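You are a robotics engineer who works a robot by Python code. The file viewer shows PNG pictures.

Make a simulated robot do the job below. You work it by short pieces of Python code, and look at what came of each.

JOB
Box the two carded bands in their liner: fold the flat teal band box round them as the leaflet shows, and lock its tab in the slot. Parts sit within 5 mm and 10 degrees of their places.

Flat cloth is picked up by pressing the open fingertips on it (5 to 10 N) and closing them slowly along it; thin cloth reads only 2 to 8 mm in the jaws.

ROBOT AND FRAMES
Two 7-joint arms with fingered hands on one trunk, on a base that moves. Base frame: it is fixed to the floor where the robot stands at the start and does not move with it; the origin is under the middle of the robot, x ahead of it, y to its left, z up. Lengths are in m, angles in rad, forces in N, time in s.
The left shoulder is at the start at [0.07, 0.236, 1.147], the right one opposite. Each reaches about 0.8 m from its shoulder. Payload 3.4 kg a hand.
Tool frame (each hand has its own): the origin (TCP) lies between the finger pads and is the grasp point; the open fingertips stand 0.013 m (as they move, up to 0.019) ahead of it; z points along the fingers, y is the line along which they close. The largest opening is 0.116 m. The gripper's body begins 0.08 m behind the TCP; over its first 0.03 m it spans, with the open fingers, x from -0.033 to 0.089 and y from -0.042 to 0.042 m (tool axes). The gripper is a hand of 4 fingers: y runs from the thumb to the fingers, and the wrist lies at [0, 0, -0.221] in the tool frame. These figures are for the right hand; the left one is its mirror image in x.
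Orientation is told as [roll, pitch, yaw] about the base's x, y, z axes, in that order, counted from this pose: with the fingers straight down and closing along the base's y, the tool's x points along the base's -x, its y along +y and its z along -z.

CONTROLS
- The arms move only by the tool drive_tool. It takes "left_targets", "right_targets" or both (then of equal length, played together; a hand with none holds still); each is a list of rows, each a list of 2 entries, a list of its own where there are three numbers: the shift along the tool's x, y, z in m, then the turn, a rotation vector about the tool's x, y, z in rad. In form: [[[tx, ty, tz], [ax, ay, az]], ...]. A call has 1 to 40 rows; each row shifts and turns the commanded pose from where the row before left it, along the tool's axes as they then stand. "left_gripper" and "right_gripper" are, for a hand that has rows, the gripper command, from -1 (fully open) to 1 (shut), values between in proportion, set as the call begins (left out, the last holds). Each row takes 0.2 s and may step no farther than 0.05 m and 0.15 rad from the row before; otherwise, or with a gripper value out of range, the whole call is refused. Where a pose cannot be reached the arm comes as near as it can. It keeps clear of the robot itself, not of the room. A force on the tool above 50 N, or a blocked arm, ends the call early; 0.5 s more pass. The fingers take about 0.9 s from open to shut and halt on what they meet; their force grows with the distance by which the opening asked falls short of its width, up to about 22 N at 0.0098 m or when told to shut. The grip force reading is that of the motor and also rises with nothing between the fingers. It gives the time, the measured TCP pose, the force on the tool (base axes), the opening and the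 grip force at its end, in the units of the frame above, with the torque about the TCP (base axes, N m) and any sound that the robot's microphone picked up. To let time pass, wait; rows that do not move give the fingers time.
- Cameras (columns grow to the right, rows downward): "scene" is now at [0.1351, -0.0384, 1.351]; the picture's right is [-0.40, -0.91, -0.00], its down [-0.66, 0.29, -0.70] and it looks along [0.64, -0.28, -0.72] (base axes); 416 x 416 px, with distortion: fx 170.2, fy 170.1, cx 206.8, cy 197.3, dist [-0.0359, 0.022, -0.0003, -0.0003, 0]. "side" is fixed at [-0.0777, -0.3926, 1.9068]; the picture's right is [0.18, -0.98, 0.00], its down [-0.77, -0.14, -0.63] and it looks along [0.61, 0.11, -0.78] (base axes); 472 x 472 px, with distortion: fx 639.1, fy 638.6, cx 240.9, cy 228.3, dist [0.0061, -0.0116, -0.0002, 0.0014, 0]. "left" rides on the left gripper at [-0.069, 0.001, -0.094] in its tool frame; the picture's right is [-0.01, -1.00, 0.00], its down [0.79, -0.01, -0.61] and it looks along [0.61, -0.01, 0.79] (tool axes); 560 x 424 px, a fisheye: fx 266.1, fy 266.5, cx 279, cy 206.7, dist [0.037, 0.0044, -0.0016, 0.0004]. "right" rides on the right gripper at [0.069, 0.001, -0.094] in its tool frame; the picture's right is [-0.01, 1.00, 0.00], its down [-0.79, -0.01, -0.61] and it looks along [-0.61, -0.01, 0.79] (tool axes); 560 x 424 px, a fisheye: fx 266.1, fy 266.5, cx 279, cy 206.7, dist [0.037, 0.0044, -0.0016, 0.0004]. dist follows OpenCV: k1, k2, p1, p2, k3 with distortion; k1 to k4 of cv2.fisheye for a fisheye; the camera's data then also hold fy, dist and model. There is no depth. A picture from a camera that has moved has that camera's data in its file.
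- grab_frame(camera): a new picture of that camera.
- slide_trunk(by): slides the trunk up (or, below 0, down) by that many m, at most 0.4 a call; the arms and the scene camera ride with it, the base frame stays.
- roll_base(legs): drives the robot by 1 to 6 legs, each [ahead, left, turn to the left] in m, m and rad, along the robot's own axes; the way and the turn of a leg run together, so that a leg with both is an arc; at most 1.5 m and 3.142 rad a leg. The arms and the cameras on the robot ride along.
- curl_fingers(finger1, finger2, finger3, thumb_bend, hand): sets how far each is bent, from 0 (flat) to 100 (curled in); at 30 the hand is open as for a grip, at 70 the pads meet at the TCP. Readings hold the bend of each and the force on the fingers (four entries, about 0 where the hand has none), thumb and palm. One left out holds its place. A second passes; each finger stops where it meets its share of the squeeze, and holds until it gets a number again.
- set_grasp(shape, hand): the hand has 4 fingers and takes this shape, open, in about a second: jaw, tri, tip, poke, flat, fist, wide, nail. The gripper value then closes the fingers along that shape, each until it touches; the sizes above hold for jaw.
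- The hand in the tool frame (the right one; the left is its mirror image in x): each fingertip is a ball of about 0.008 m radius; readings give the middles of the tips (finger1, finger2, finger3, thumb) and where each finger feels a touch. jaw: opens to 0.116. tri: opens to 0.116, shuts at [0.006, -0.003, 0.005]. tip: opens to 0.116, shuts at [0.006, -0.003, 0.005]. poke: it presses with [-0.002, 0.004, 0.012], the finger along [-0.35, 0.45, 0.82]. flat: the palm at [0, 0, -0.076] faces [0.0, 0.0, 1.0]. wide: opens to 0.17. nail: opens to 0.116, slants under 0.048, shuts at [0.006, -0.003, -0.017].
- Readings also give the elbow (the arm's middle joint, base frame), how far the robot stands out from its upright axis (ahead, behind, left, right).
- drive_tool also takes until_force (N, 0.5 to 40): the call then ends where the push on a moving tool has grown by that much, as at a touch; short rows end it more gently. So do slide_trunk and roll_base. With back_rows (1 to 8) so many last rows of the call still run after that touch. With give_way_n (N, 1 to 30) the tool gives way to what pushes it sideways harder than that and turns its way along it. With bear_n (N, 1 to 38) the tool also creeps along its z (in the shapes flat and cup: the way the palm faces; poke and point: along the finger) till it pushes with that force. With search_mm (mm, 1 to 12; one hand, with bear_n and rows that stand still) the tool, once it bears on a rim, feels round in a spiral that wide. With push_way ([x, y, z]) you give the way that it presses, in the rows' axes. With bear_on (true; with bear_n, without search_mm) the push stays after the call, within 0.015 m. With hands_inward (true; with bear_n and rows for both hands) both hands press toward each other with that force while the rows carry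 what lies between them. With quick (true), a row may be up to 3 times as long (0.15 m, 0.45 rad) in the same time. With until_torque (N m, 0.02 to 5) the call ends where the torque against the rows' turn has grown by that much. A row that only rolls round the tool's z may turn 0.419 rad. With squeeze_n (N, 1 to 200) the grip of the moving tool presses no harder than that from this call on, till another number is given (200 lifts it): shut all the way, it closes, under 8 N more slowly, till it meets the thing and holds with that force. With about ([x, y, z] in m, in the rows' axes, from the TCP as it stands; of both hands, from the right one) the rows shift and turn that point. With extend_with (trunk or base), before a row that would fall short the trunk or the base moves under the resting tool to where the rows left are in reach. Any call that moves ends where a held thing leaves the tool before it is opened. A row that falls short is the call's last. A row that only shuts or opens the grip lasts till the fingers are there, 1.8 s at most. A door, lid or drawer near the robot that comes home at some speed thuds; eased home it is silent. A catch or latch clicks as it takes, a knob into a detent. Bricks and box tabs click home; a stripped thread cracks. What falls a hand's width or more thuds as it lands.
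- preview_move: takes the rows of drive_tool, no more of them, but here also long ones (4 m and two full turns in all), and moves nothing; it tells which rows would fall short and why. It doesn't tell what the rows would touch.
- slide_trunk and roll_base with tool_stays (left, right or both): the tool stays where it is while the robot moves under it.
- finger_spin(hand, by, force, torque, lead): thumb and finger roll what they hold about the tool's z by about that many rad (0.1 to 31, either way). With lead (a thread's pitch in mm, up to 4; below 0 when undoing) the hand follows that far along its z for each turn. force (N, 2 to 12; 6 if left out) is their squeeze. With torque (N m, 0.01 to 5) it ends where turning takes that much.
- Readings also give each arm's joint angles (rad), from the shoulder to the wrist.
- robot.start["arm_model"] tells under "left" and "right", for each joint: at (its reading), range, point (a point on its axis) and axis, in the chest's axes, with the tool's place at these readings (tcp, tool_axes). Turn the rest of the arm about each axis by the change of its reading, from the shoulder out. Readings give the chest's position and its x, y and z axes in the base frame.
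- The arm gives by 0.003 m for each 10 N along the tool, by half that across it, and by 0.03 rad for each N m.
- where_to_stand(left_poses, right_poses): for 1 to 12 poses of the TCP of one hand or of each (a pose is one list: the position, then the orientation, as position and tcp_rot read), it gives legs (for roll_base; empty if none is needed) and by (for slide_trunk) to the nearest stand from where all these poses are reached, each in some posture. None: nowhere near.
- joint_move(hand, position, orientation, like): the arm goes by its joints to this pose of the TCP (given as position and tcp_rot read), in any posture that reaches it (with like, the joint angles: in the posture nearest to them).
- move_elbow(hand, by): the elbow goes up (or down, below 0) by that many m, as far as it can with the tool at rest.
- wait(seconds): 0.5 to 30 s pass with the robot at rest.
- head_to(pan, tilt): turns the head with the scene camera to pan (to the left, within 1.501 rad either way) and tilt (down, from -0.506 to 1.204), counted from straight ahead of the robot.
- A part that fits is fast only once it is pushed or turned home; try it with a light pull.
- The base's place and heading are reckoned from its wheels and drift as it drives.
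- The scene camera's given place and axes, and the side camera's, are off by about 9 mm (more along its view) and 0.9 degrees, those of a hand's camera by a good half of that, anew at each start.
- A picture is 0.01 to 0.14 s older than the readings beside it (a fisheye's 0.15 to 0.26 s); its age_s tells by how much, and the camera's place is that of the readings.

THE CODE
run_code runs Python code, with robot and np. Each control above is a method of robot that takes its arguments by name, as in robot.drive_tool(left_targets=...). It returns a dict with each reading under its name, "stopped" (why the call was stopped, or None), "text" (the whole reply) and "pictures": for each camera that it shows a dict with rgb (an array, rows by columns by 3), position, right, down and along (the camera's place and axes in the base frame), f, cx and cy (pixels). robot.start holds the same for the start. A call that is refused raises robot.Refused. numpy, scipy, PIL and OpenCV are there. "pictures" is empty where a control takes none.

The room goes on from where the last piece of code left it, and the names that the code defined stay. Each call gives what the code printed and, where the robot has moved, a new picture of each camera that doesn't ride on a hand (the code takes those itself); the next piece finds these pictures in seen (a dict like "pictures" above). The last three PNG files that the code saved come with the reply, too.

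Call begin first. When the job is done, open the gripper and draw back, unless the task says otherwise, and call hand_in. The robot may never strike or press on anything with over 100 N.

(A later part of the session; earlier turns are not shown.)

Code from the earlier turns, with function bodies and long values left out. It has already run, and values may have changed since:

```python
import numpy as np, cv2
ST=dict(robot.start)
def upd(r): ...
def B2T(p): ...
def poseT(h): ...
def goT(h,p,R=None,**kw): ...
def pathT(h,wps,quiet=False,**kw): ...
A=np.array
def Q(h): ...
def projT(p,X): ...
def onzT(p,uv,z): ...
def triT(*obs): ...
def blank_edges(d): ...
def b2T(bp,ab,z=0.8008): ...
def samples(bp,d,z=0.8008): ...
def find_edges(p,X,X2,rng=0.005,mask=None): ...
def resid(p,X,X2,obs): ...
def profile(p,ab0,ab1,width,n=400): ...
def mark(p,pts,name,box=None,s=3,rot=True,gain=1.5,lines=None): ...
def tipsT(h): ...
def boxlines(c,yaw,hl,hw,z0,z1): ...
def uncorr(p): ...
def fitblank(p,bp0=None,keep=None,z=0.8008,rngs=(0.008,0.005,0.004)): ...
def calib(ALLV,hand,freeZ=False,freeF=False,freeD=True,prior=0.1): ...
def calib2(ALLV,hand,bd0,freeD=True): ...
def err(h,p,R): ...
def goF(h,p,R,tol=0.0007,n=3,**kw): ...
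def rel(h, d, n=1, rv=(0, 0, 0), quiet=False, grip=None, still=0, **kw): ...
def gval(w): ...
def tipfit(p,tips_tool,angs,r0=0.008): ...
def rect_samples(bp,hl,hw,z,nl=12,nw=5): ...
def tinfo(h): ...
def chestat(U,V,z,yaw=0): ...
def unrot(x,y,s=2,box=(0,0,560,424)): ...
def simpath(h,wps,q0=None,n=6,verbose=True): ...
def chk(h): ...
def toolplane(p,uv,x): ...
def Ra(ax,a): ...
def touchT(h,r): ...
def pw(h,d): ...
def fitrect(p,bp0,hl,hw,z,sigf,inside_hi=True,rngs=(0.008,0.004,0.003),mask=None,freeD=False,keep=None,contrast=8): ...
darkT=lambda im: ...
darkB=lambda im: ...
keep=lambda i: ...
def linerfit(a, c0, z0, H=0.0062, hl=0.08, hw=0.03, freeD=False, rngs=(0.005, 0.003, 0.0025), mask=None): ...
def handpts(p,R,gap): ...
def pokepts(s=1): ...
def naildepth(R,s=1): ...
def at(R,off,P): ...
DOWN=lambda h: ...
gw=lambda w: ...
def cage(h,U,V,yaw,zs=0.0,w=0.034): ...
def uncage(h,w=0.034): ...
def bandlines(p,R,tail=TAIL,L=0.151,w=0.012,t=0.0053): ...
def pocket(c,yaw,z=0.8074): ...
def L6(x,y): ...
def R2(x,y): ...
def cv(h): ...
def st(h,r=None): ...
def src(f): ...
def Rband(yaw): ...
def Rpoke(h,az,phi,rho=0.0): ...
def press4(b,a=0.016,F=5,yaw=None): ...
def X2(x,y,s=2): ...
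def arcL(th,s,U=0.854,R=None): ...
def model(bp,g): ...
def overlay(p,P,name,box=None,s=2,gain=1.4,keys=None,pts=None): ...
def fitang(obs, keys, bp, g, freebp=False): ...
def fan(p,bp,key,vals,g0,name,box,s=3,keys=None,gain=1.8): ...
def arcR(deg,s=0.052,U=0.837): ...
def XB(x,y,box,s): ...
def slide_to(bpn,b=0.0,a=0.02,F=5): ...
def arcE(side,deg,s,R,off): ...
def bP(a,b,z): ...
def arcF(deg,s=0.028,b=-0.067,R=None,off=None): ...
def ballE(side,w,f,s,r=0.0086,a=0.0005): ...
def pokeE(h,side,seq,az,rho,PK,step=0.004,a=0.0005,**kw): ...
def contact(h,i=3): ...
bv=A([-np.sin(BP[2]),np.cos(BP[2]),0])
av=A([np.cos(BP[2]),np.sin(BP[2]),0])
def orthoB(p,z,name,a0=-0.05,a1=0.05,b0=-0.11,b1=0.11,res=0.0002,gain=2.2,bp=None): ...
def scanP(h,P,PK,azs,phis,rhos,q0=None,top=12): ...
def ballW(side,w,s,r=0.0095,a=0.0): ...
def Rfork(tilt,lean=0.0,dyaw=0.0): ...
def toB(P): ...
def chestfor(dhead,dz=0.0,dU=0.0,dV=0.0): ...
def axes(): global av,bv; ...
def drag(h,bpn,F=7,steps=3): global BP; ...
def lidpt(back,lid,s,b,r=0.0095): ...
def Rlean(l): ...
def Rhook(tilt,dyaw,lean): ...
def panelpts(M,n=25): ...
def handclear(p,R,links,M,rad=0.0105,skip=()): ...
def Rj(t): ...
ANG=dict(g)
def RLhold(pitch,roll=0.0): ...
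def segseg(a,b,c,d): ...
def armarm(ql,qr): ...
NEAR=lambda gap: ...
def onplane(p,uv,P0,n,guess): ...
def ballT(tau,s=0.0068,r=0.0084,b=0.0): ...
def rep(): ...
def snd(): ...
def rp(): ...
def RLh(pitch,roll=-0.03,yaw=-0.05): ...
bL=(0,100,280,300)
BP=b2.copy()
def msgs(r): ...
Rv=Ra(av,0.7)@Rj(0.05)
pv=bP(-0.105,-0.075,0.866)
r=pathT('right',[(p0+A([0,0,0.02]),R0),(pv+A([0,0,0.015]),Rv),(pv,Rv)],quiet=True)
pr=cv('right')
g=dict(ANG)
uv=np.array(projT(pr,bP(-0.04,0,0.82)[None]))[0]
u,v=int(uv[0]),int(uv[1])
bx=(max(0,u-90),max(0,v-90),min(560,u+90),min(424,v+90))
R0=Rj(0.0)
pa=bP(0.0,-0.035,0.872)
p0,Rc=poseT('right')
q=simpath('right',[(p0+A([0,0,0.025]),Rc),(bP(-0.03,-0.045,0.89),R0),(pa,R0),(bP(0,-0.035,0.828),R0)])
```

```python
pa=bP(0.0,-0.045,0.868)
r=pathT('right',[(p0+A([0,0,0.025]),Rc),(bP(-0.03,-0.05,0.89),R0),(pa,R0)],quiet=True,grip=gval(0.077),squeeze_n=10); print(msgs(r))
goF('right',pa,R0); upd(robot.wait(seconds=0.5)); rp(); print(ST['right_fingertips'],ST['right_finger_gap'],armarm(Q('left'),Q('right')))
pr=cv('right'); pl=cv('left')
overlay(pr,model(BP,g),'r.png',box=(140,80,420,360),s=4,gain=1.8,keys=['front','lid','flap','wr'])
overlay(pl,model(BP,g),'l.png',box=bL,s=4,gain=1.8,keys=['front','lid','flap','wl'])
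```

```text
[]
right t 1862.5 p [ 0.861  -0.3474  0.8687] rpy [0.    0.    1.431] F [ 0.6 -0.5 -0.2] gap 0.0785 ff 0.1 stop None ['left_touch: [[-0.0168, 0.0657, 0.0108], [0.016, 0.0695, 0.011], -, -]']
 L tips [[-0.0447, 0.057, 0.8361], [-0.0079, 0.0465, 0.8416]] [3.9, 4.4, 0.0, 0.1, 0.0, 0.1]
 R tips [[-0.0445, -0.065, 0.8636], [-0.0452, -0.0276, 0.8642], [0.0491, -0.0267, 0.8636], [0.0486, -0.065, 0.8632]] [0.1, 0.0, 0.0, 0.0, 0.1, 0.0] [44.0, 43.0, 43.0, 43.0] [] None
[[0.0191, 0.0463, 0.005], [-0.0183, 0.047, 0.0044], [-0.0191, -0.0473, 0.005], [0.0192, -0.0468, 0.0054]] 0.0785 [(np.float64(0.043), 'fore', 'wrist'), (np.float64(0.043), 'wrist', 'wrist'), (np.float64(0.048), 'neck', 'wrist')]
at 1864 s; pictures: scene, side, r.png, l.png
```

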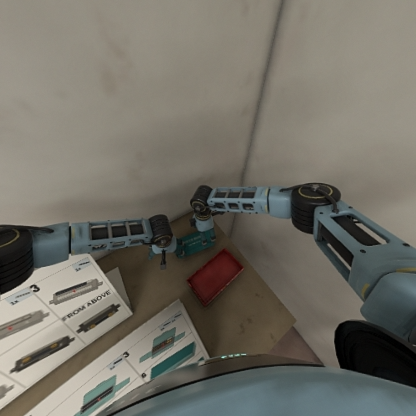

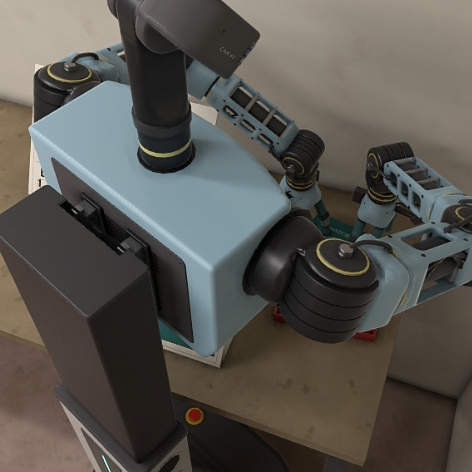

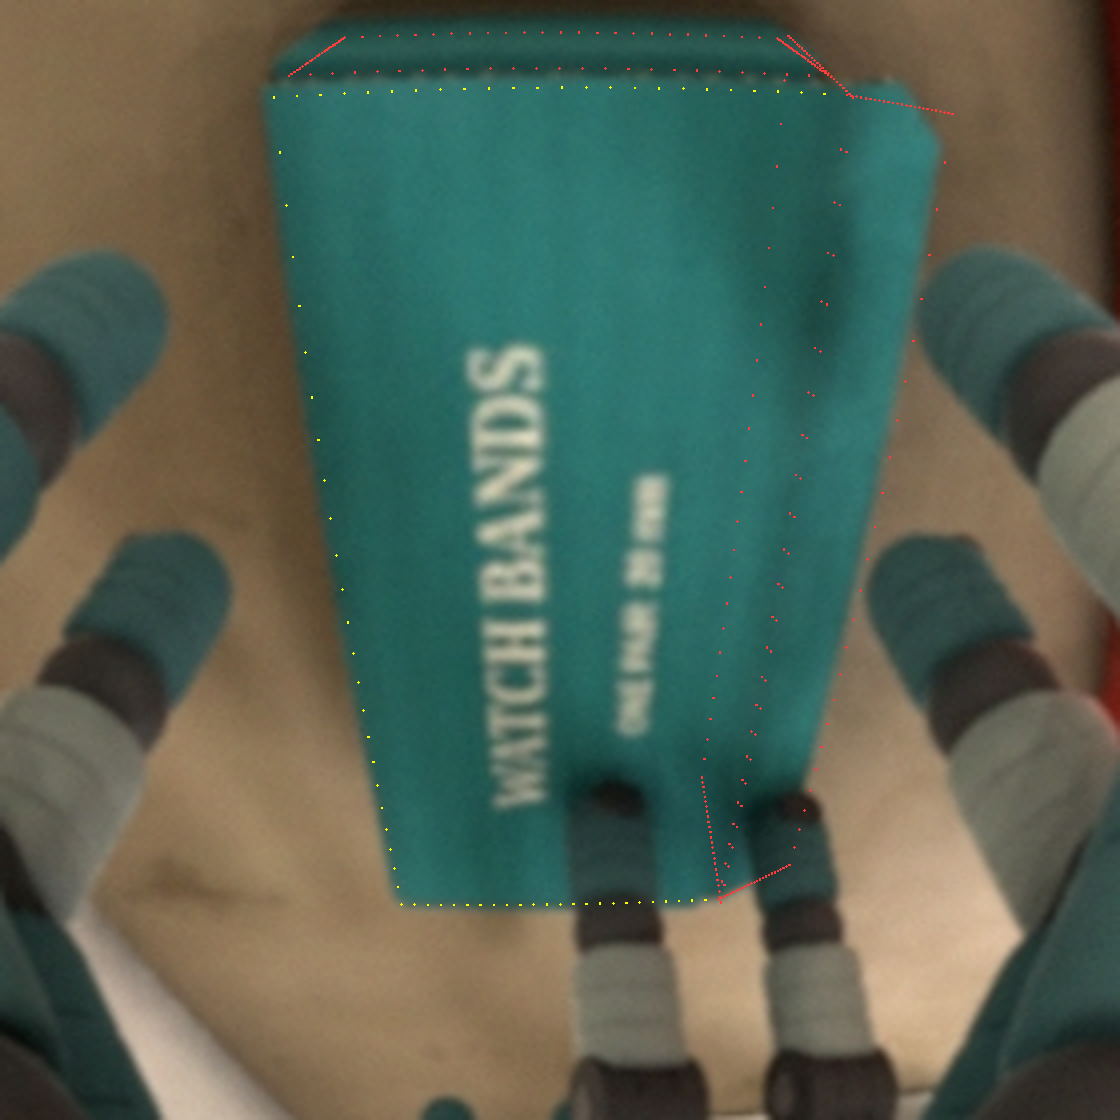

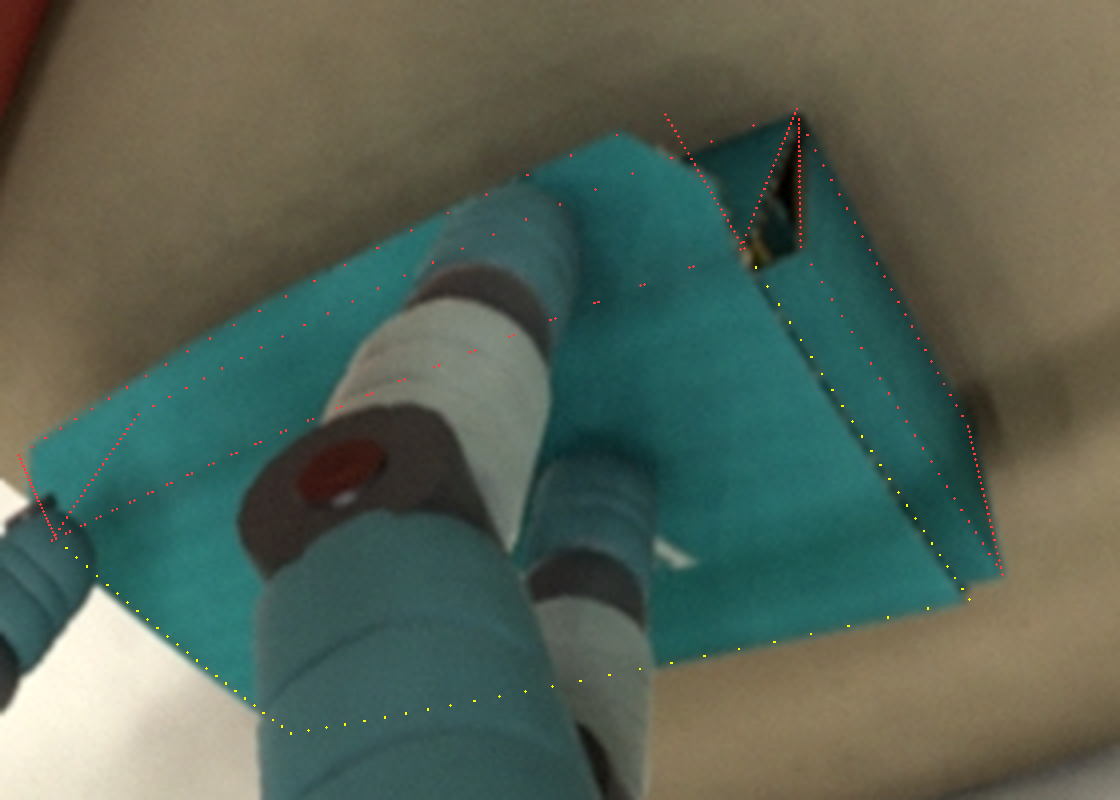

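```python
BP[:2]+=av[:2]*0.001
def rq():
    upd(robot.wait(seconds=0.5)); rp(); print('  FR',(B2T(A(ST['right_mean force']))@A([av,bv,[0,0,1]]).T).round(2),'FL',(B2T(A(ST['left_mean force']))@A([av,bv,[0,0,1]]).T).round(2),'gap',ST['right_finger_gap'],'touch',ST.get('right_touch') if 'right_touch' in ST['text'] else None)
r=goT('right',bP(-0.0003,-0.045,0.8465),R0,quiet=True,until_force=3); print(msgs(r)); rq()
```

```text
[]
 L tips [[-0.0458, 0.0571, 0.8361], [-0.0093, 0.046, 0.8415]] [2.8, 5.9, 0.0, 0.0, 0.0, 0.0]
 R tips [[-0.048, -0.0654, 0.8386], [-0.0487, -0.028, 0.8392], [0.0456, -0.0272, 0.8386], [0.0451, -0.0655, 0.8382]] [0.0, 0.0, 0.0, 0.0, 0.1, 0.1] [44.0, 43.0, 43.0, 43.0] [] None
  FR [-0.18  0.02  0.14] FL [-0.54  0.26  7.98] gap 0.0785 touch None
at 1866 s; pictures: scene, side
```

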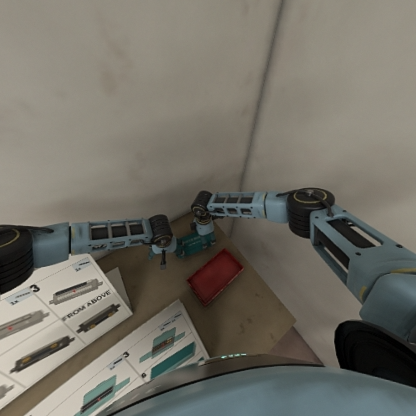

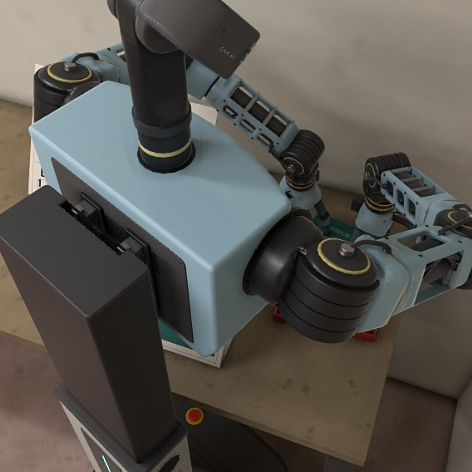

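```python
r=rel('right',av*0.001+A([0,0,-0.004]),2,quiet=True); print(msgs(r)); rq()
pr=cv('right'); g['flap']=32; g['lid']=90.5
bR2=(100,60,460,380)
overlay(pr,model(BP,g),'r.png',box=bR2,s=3,gain=1.8,keys=['front','lid','flap','wr'])
```

```text
[]
 L tips [[-0.0457, 0.057, 0.8358], [-0.0089, 0.0456, 0.8426]] [2.8, 5.2, 0.0, 0.0, 0.0, 0.0]
 R tips [[-0.0468, -0.065, 0.838], [-0.0475, -0.0277, 0.8372], [0.0468, -0.0266, 0.8364], [0.0464, -0.0649, 0.836]] [0.6, 0.8, 0.0, 0.1, 0.1, 0.0] [43.0, 43.0, 43.0, 43.0] [] None
  FR [-0.81 -0.51  1.34] FL [-0.45 -0.38  8.05] gap 0.0777 touch [[0.0181, 0.043, 0.0099], [-0.0187, 0.0438, 0.0106], None, None]
at 1868 s; pictures: scene, side, r.png
```

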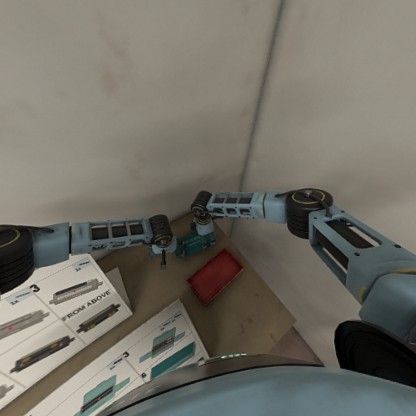

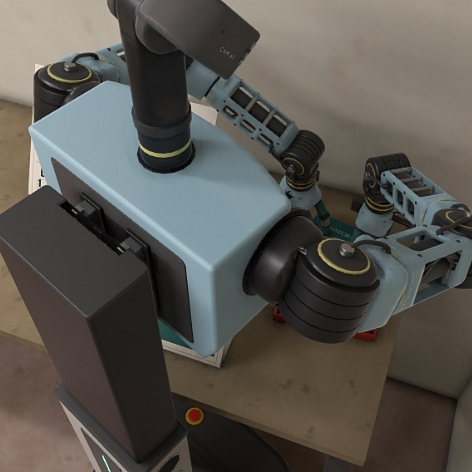

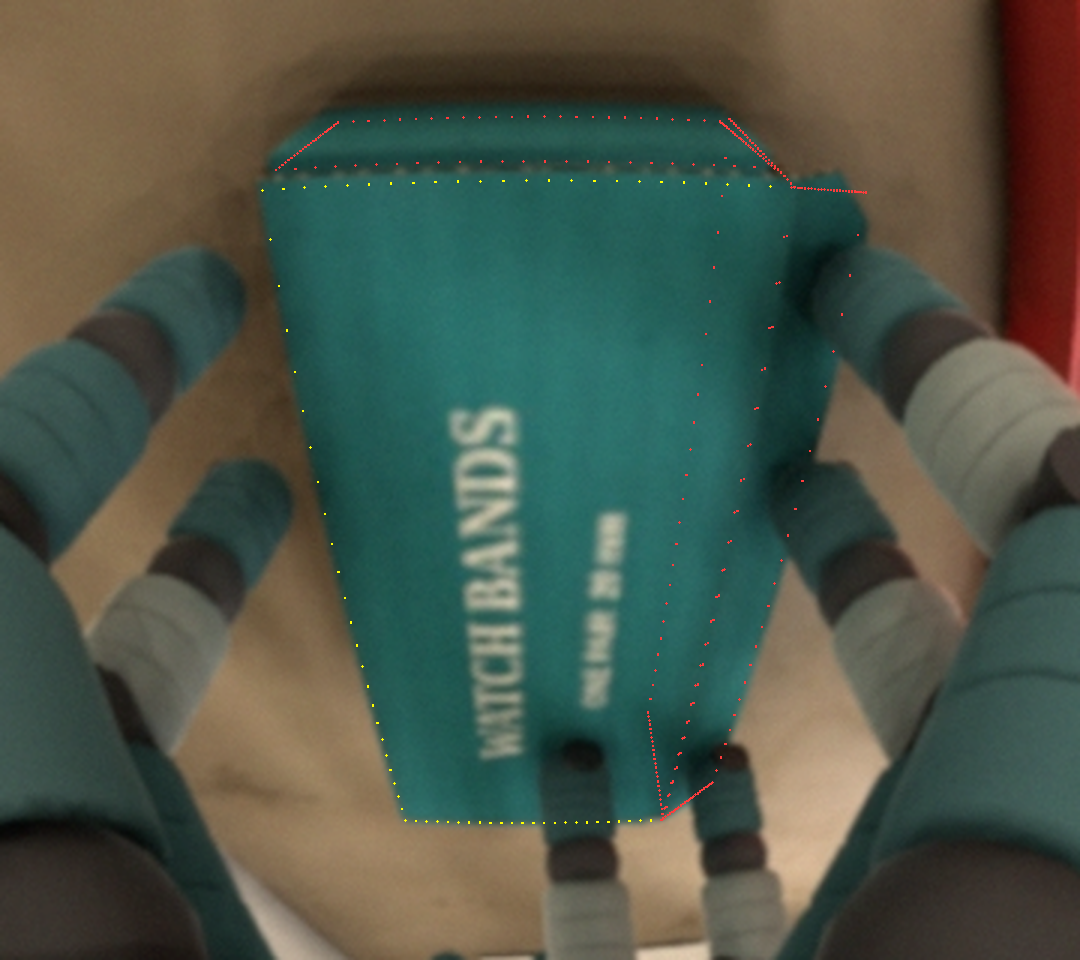

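```python
r=rel('right',A([0,0,-0.005]),2,quiet=True); print(msgs(r)); rq()
def flapang():
    P=toB(tipsT('right'))[:2]; out=[]
    for a,b,z in P:
        dx=-0.0333-a; dz=z-0.8353; rr=np.hypot(dx,dz); ph=np.degrees(np.arcsin(min(1,0.008/rr))-np.arctan2(dz,dx)); out.append((round(ph,1),round(np.sqrt(max(0,rr*rr-0.008**2))*1000,1)))
    print('  flap phi,s',out); return np.mean([o[0] for o in out])
g['flap']=flapang()
pr=cv('right'); pl=cv('left')
overlay(pr,model(BP,g),'r.png',box=bR2,s=3,gain=1.8,keys=['front','lid','flap','wr'])
overlay(pl,model(BP,g),'l.png',box=bL,s=4,gain=1.8,keys=['front','lid','flap','wl'])
```

```text
[]
 L tips [[-0.0456, 0.0588, 0.8363], [-0.0094, 0.0465, 0.8416]] [0.6, 7.9, 0.0, 0.0, 0.0, 0.0]
 R tips [[-0.0473, -0.0656, 0.8324], [-0.0472, -0.0266, 0.8334], [0.0461, -0.0263, 0.8322], [0.0457, -0.0646, 0.8318]] [1.7, 1.8, 0.0, 0.1, 0.0, 0.0] [44.0, 44.0, 43.0, 43.0] [] None
  FR [-1.05 -0.81  4.05] FL [-0.38  0.92  8.35] gap 0.0778 touch [[0.0193, 0.0419, 0.01], [-0.0193, 0.0419, 0.0101], None, None]
  flap phi,s [(np.float64(46.0), np.float64(11.8)), (np.float64(42.7), np.float64(11.5))]
at 1871 s; pictures: scene, side, r.png, l.png
```

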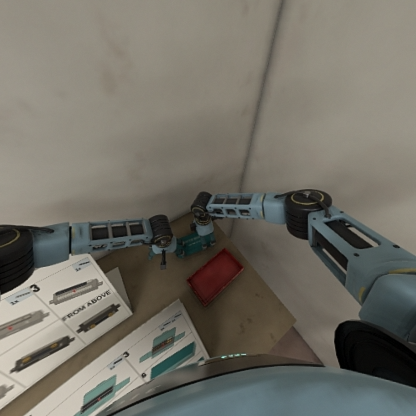

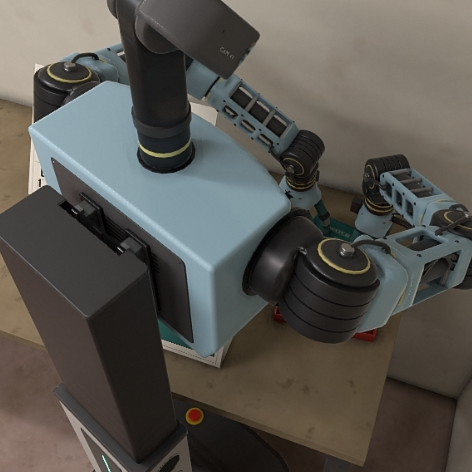

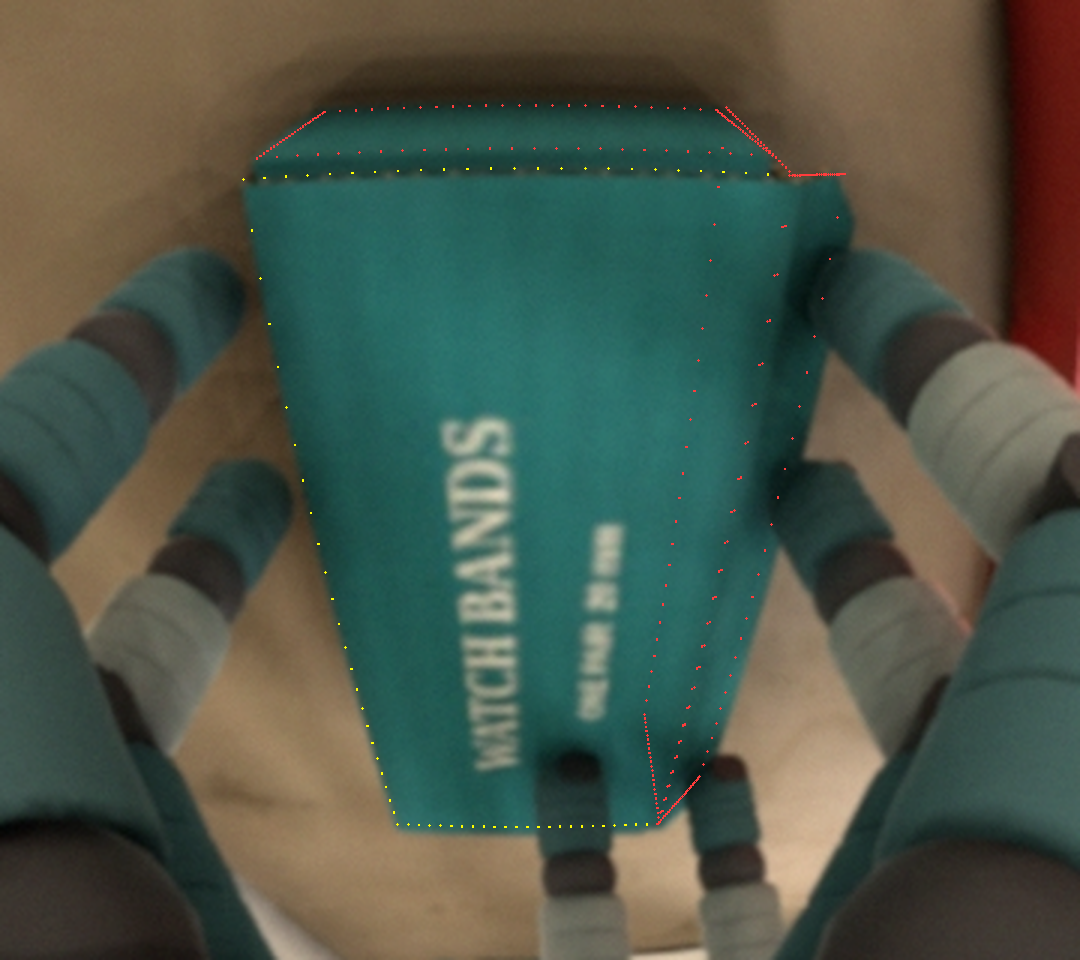

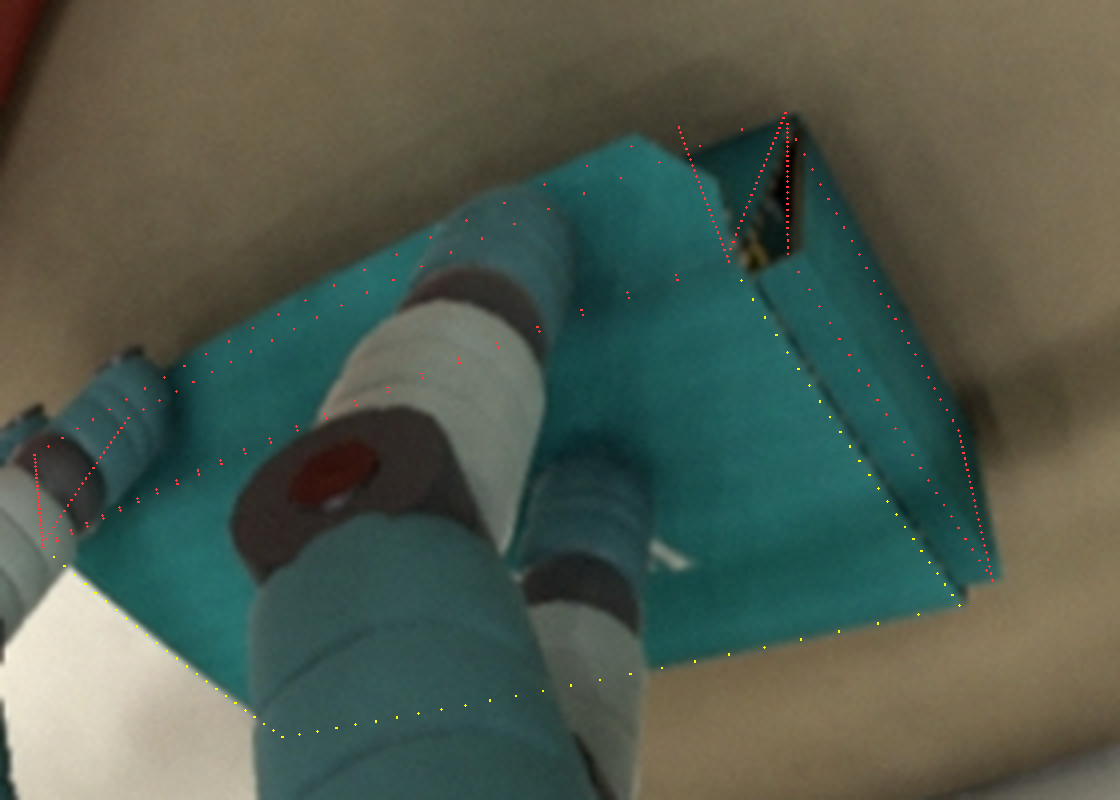

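```python
r=rel('right',A([0,0,-0.001]),1,quiet=True,grip=gval(0.073),still=1); print(msgs(r)); rq(); flapang()
r=rel('right',A([0,0,-0.002]),1,quiet=True,still=1); print(msgs(r)); rq()
g['flap']=flapang()
pr=cv('right'); pl=cv('left')
overlay(pr,model(BP,g),'r.png',box=bR2,s=3,gain=1.8,keys=['front','lid','flap','wr'])
overlay(pl,model(BP,g),'l.png',box=bL,s=4,gain=1.8,keys=['front','lid','flap','wl'])
```

```text
[]
 L tips [[-0.046, 0.0569, 0.8372], [-0.0087, 0.0467, 0.8421]] [0.0, 7.9, 0.1, 0.0, 0.1, 0.1]
 R tips [[-0.0474, -0.0631, 0.833], [-0.047, -0.0248, 0.8316], [0.0432, -0.0252, 0.8311], [0.0438, -0.0623, 0.8318]] [1.2, 1.6, 0.1, 0.0, 0.0, 0.0] [44.0, 44.0, 44.0, 45.0] [] None
  FR [-1.36 -0.23  2.35] FL [-0.1  -0.81  7.21] gap 0.0741 touch [[0.0192, 0.0407, 0.0091], [-0.0188, 0.0403, 0.0095], None, None]
  flap phi,s [(np.float64(43.5), np.float64(11.8)), (np.float64(49.4), np.float64(11.7))]
[]
 L tips [[-0.0462, 0.0568, 0.8377], [-0.0092, 0.0459, 0.8416]] [0.1, 8.1, 0.0, 0.0, 0.0, 0.0]
 R tips [[-0.045, -0.0641, 0.8297], [-0.046, -0.0267, 0.8297], [0.0424, -0.0267, 0.8288], [0.0431, -0.0638, 0.8294]] [2.1, 1.7, 0.1, 0.0, 0.0, 0.1] [45.0, 45.0, 44.0, 45.0] [] None
  FR [-1.88 -0.85  3.84] FL [0.65 0.33 8.25] gap 0.0733 touch [[0.0185, 0.0394, 0.0078], [-0.019, 0.0399, 0.0076], None, None]
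  flap phi,s [(np.float64(63.6), np.float64(10.2)), (np.float64(59.1), np.float64(11.3))]
at 1874 s; pictures: scene, side, r.png, l.png
```

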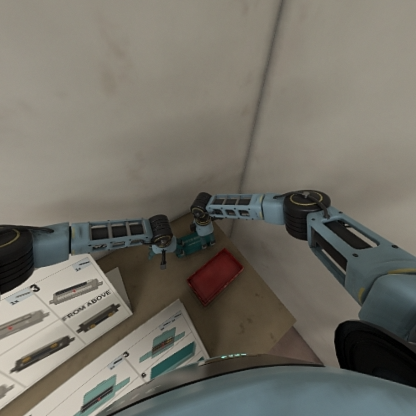

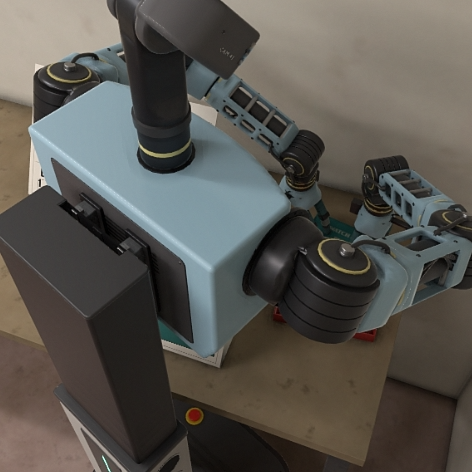

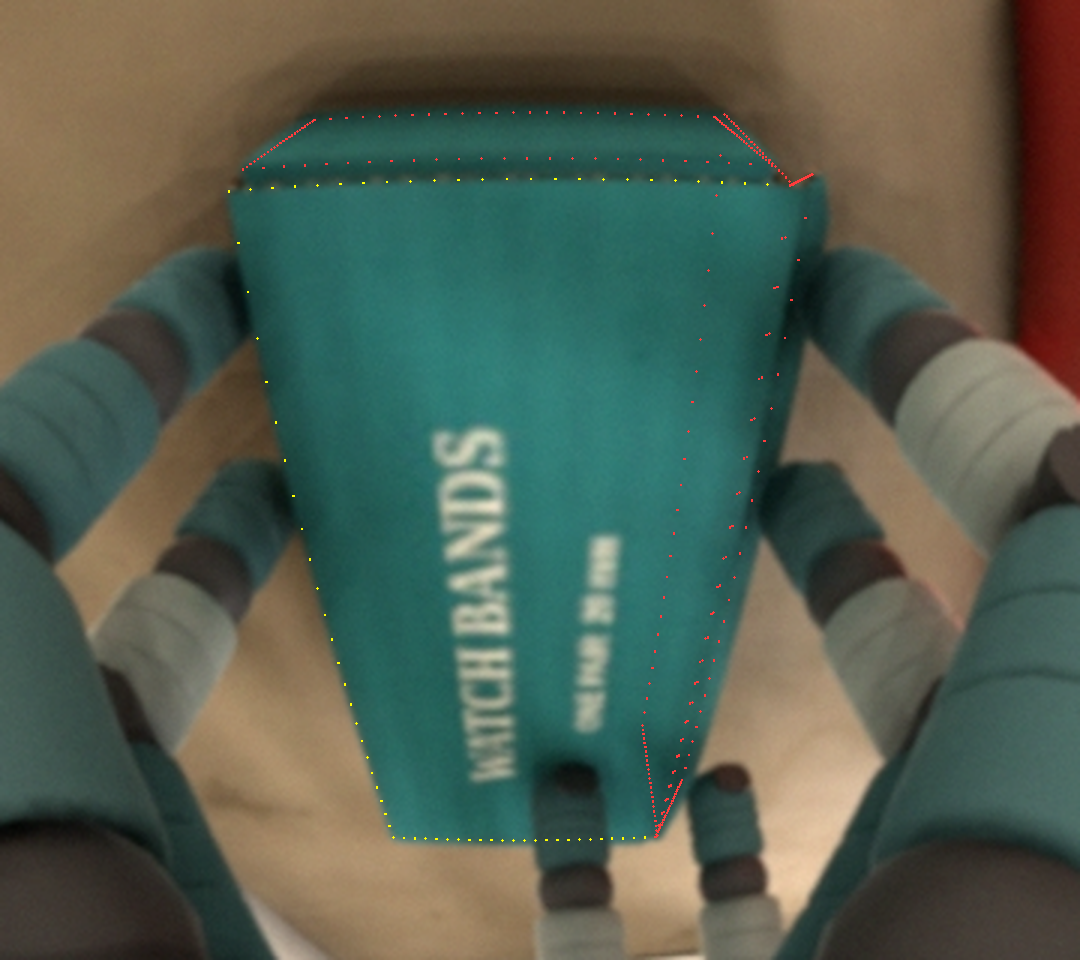

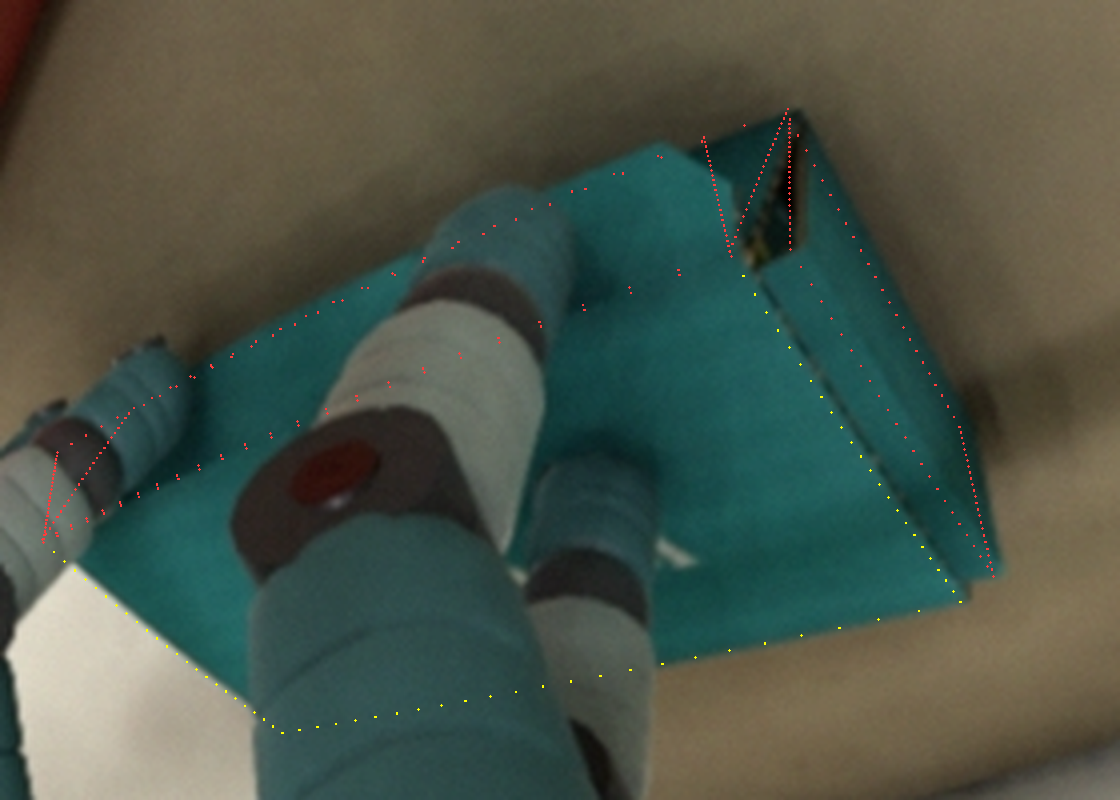

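```python
r=rel('right',av*0.001+A([0,0,-0.0015]),1,quiet=True,grip=gval(0.069),still=1); print(msgs(r)); rq()
g['flap']=flapang()-7
pr=cv('right'); pl=cv('left')
overlay(pr,model(BP,g),'r.png',box=bR2,s=3,gain=1.8,keys=['front','lid','flap','wr'])
overlay(pl,model(BP,g),'l.png',box=bL,s=4,gain=1.8,keys=['front','lid','flap','wl'])
```

```text
['heard: click']
 L tips [[-0.0463, 0.0582, 0.8393], [-0.0094, 0.0472, 0.8432]] [0.0, 8.3, 0.0, 0.0, 0.0, 0.1]
 R tips [[-0.0428, -0.0653, 0.829], [-0.0436, -0.028, 0.8288], [0.0434, -0.0275, 0.8283], [0.0424, -0.0649, 0.829]] [0.3, 0.3, 0.0, 0.0, 0.0, 0.0] [46.0, 46.0, 46.0, 46.0] [] None
  FR [-0.39 -0.18  0.77] FL [0.58 0.1  7.85] gap 0.0702 touch None
  flap phi,s [(np.float64(78.4), np.float64(8.0)), (np.float64(73.4), np.float64(9.2))]
at 1877 s; pictures: scene, side, r.png, l.png
```

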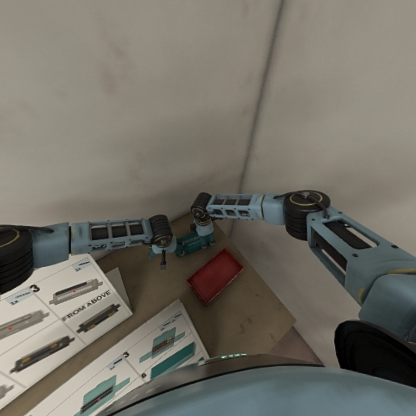

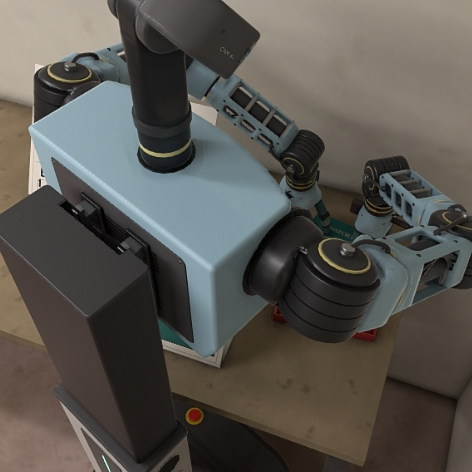

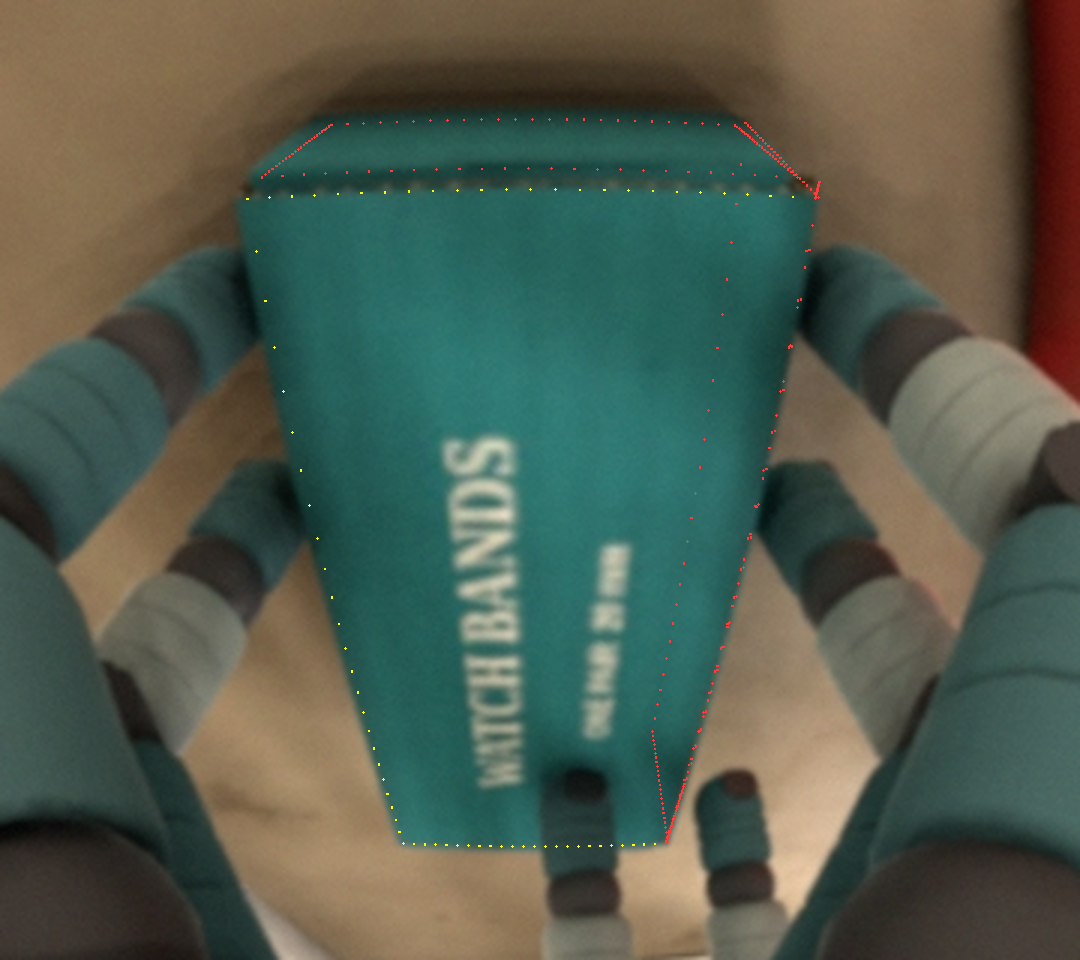

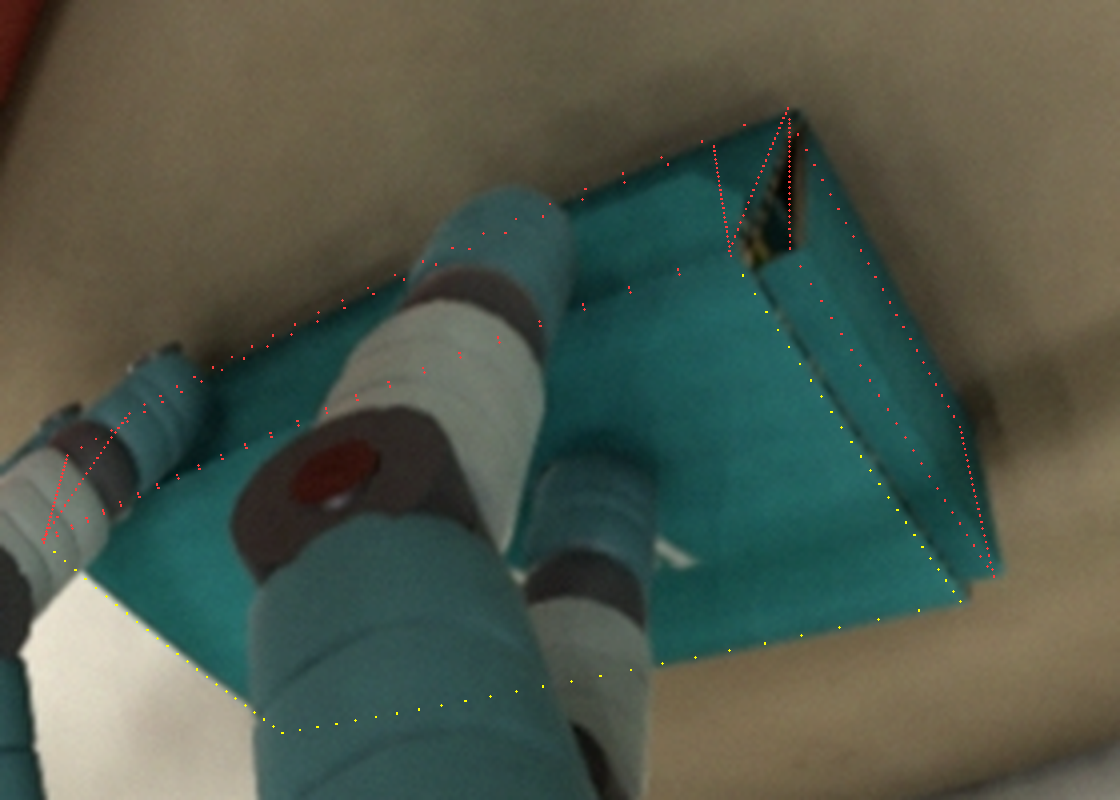

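```python
r=rel('right',A([0,0,-0.004]),2,quiet=True,still=1); print(msgs(r)); rq()
r=rel('right',av*0.001,1,quiet=True,grip=gval(0.0645),still=2); print(msgs(r)); rq()
g['flap']=88
pr=cv('right'); pl=cv('left')
overlay(pr,None,'r.png',box=bR2,s=3,gain=1.8)
overlay(pl,model(BP,g),'l.png',box=bL,s=4,gain=1.8,keys=['flap'])
```

```text
['stopped in row 1 (right hand): the held thing left the tool; the commanded pose is now the measured one']
 L tips [[-0.0452, 0.0579, 0.8387], [-0.0084, 0.0479, 0.8425]] [0.0, 2.5, 0.0, 0.0, 0.1, 0.0]
 R tips [[-0.043, -0.0652, 0.829], [-0.0439, -0.0279, 0.8287], [0.0417, -0.0267, 0.8287], [0.0416, -0.0651, 0.8288]] [0.6, 0.7, 0.2, 0.0, 0.2, 0.0] [46.0, 46.0, 46.0, 46.0] [] None
  FR [-0.27 -0.07  0.35] FL [-0.   -1.21  2.22] gap 0.0689 touch [[0.0191, 0.0361, 0.0056], [-0.0192, 0.0361, 0.0056], None, None]
[]
 L tips [[-0.0448, 0.0584, 0.8387], [-0.0071, 0.0476, 0.8428]] [0.0, 2.0, 0.0, 0.0, 0.0, 0.0]
 R tips [[-0.039, -0.064, 0.8264], [-0.0399, -0.026, 0.8267], [0.043, -0.0256, 0.826], [0.0428, -0.0636, 0.8267]] [2.0, 2.0, 1.8, 0.0, 1.5, 0.0] [47.0, 47.0, 47.0, 48.0] [] None
  FR [-0.47  0.11  0.55] FL [0.66 0.19 2.01] gap 0.0656 touch [[0.0194, 0.0356, 0.0052], [-0.0196, 0.0361, 0.0049], [-0.0191, -0.0336, 0.0054], [0.0187, -0.0339, 0.0034]]
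at 1881 s; pictures: scene, side, r.png, l.png
```

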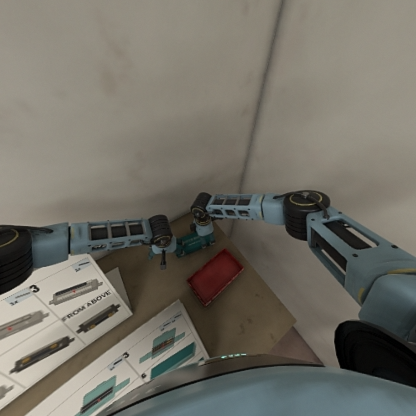

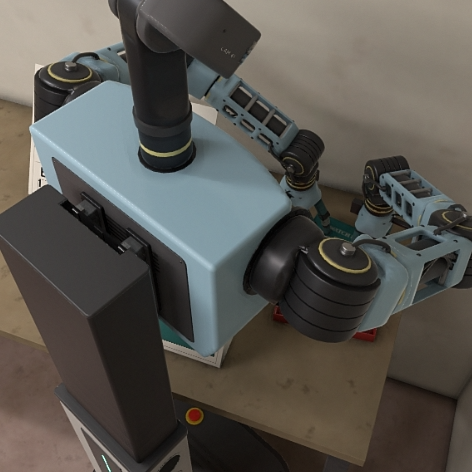

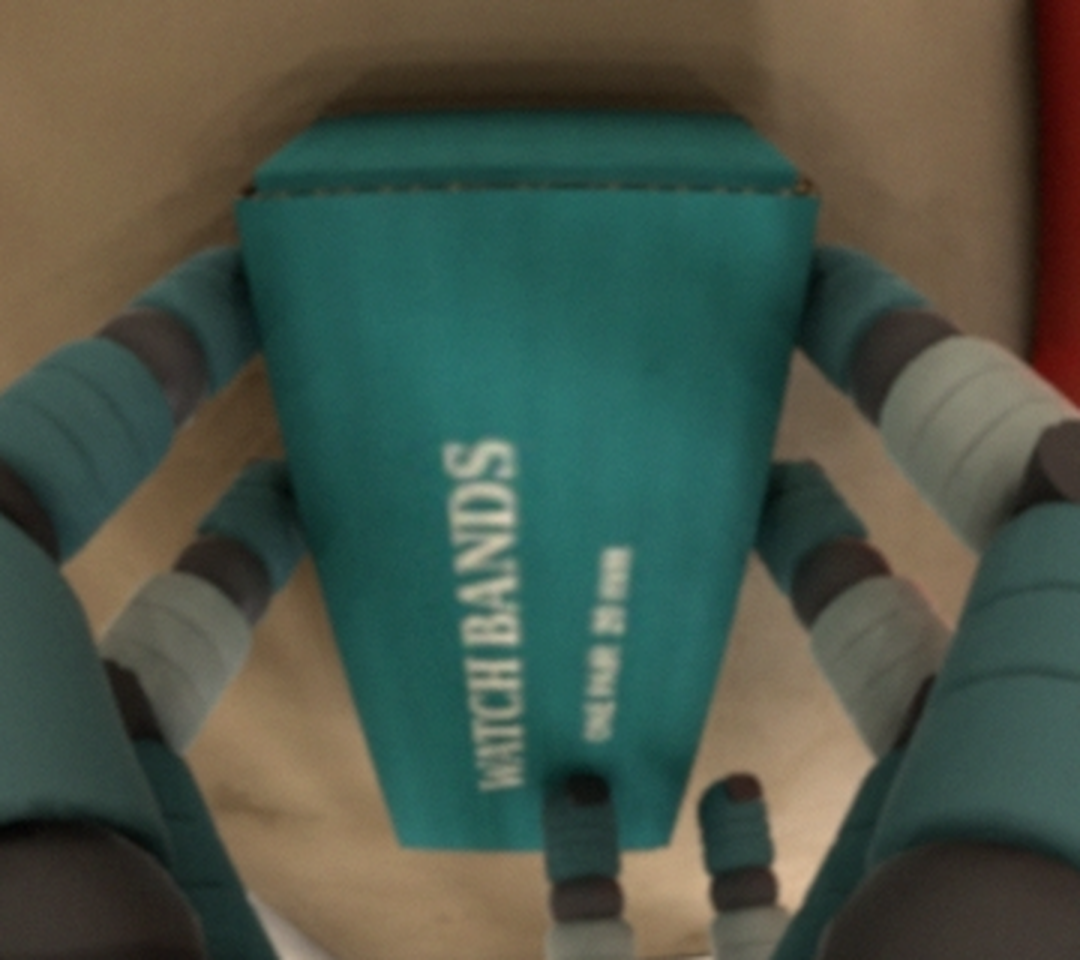

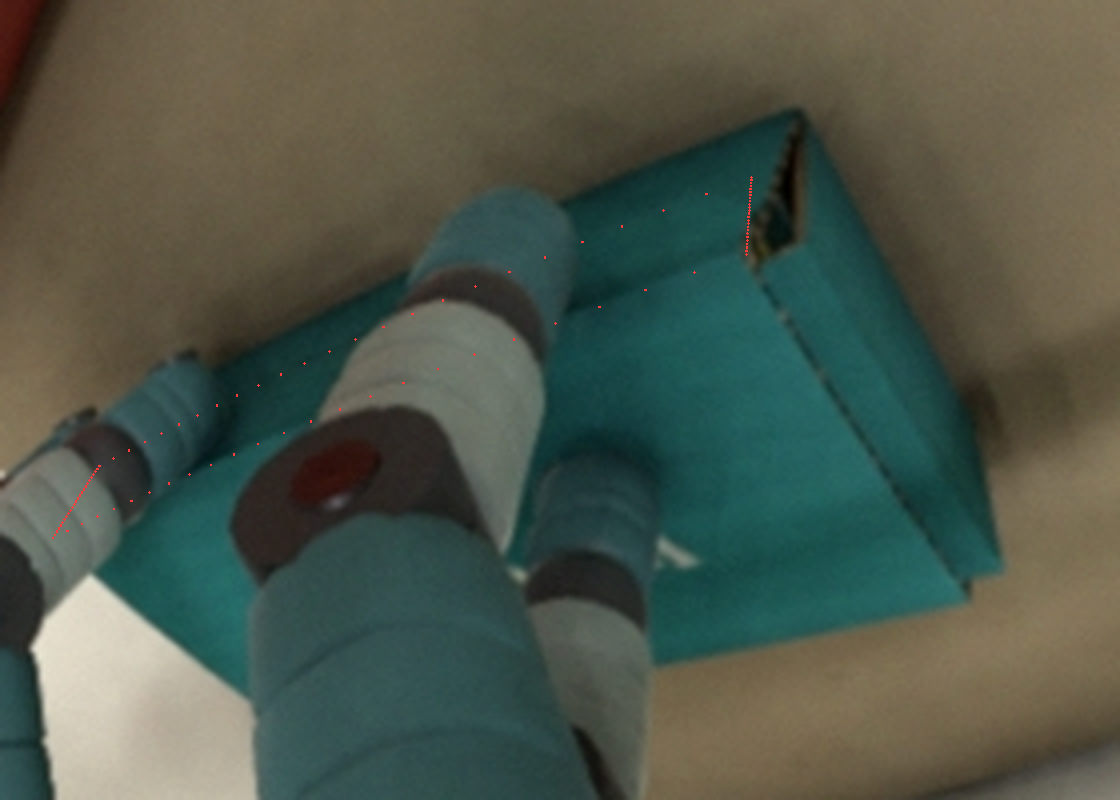

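```python
r=rel('right',[0,0,0],1,quiet=True,grip=gval(0.085),still=2); print(msgs(r)); rq()
pl0=cv('left')
r=rel('left',[0,0,0.005],2,quiet=True,still=1); print(msgs(r)); rq()
if toB(tipsT('left'))[1,2]<0.846:
    r=rel('left',[0,0,0.004],2,quiet=True,still=1); print(msgs(r)); rq()
upd(robot.wait(seconds=2)); print(snd())
pr=cv('right'); pl=cv('left')
overlay(pr,None,'r.png',box=bR2,s=3,gain=1.8)
overlay(pl0,None,'l0.png',box=bL,s=4,gain=2.2)
overlay(pl,None,'l.png',box=bL,s=4,gain=2.2)
```

```text
['heard: click']
 L tips [[-0.0455, 0.0573, 0.8393], [-0.0077, 0.0465, 0.8434]] [0.1, 2.0, 0.0, 0.1, 0.0, 0.1]
 R tips [[-0.0479, -0.0635, 0.8256], [-0.049, -0.0262, 0.8264], [0.0517, -0.0256, 0.8266], [0.0526, -0.0634, 0.827]] [0.0, 0.1, 0.0, 0.0, 0.1, 0.0] [41.0, 41.0, 41.0, 41.0] [] None
  FR [-0.16 -0.18  0.  ] FL [0.13 0.14 2.06] gap 0.0851 touch None
[]
 L tips [[-0.0462, 0.0581, 0.8428], [-0.0084, 0.0471, 0.8469]] [0.1, 0.1, 0.0, 0.0, 0.1, 0.0]
 R tips [[-0.0479, -0.0636, 0.8255], [-0.0489, -0.0263, 0.8263], [0.0518, -0.0257, 0.8265], [0.0526, -0.0635, 0.8269]] [0.0, 0.1, 0.0, 0.1, 0.1, 0.0] [41.0, 41.0, 41.0, 41.0] [] None
  FR [ 0.2  -0.19  0.6 ] FL [-0.13  0.11 -0.13] gap 0.0851 touch None
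[]
at 1888 s; pictures: scene, side, r.png, l0.png, l.png
```

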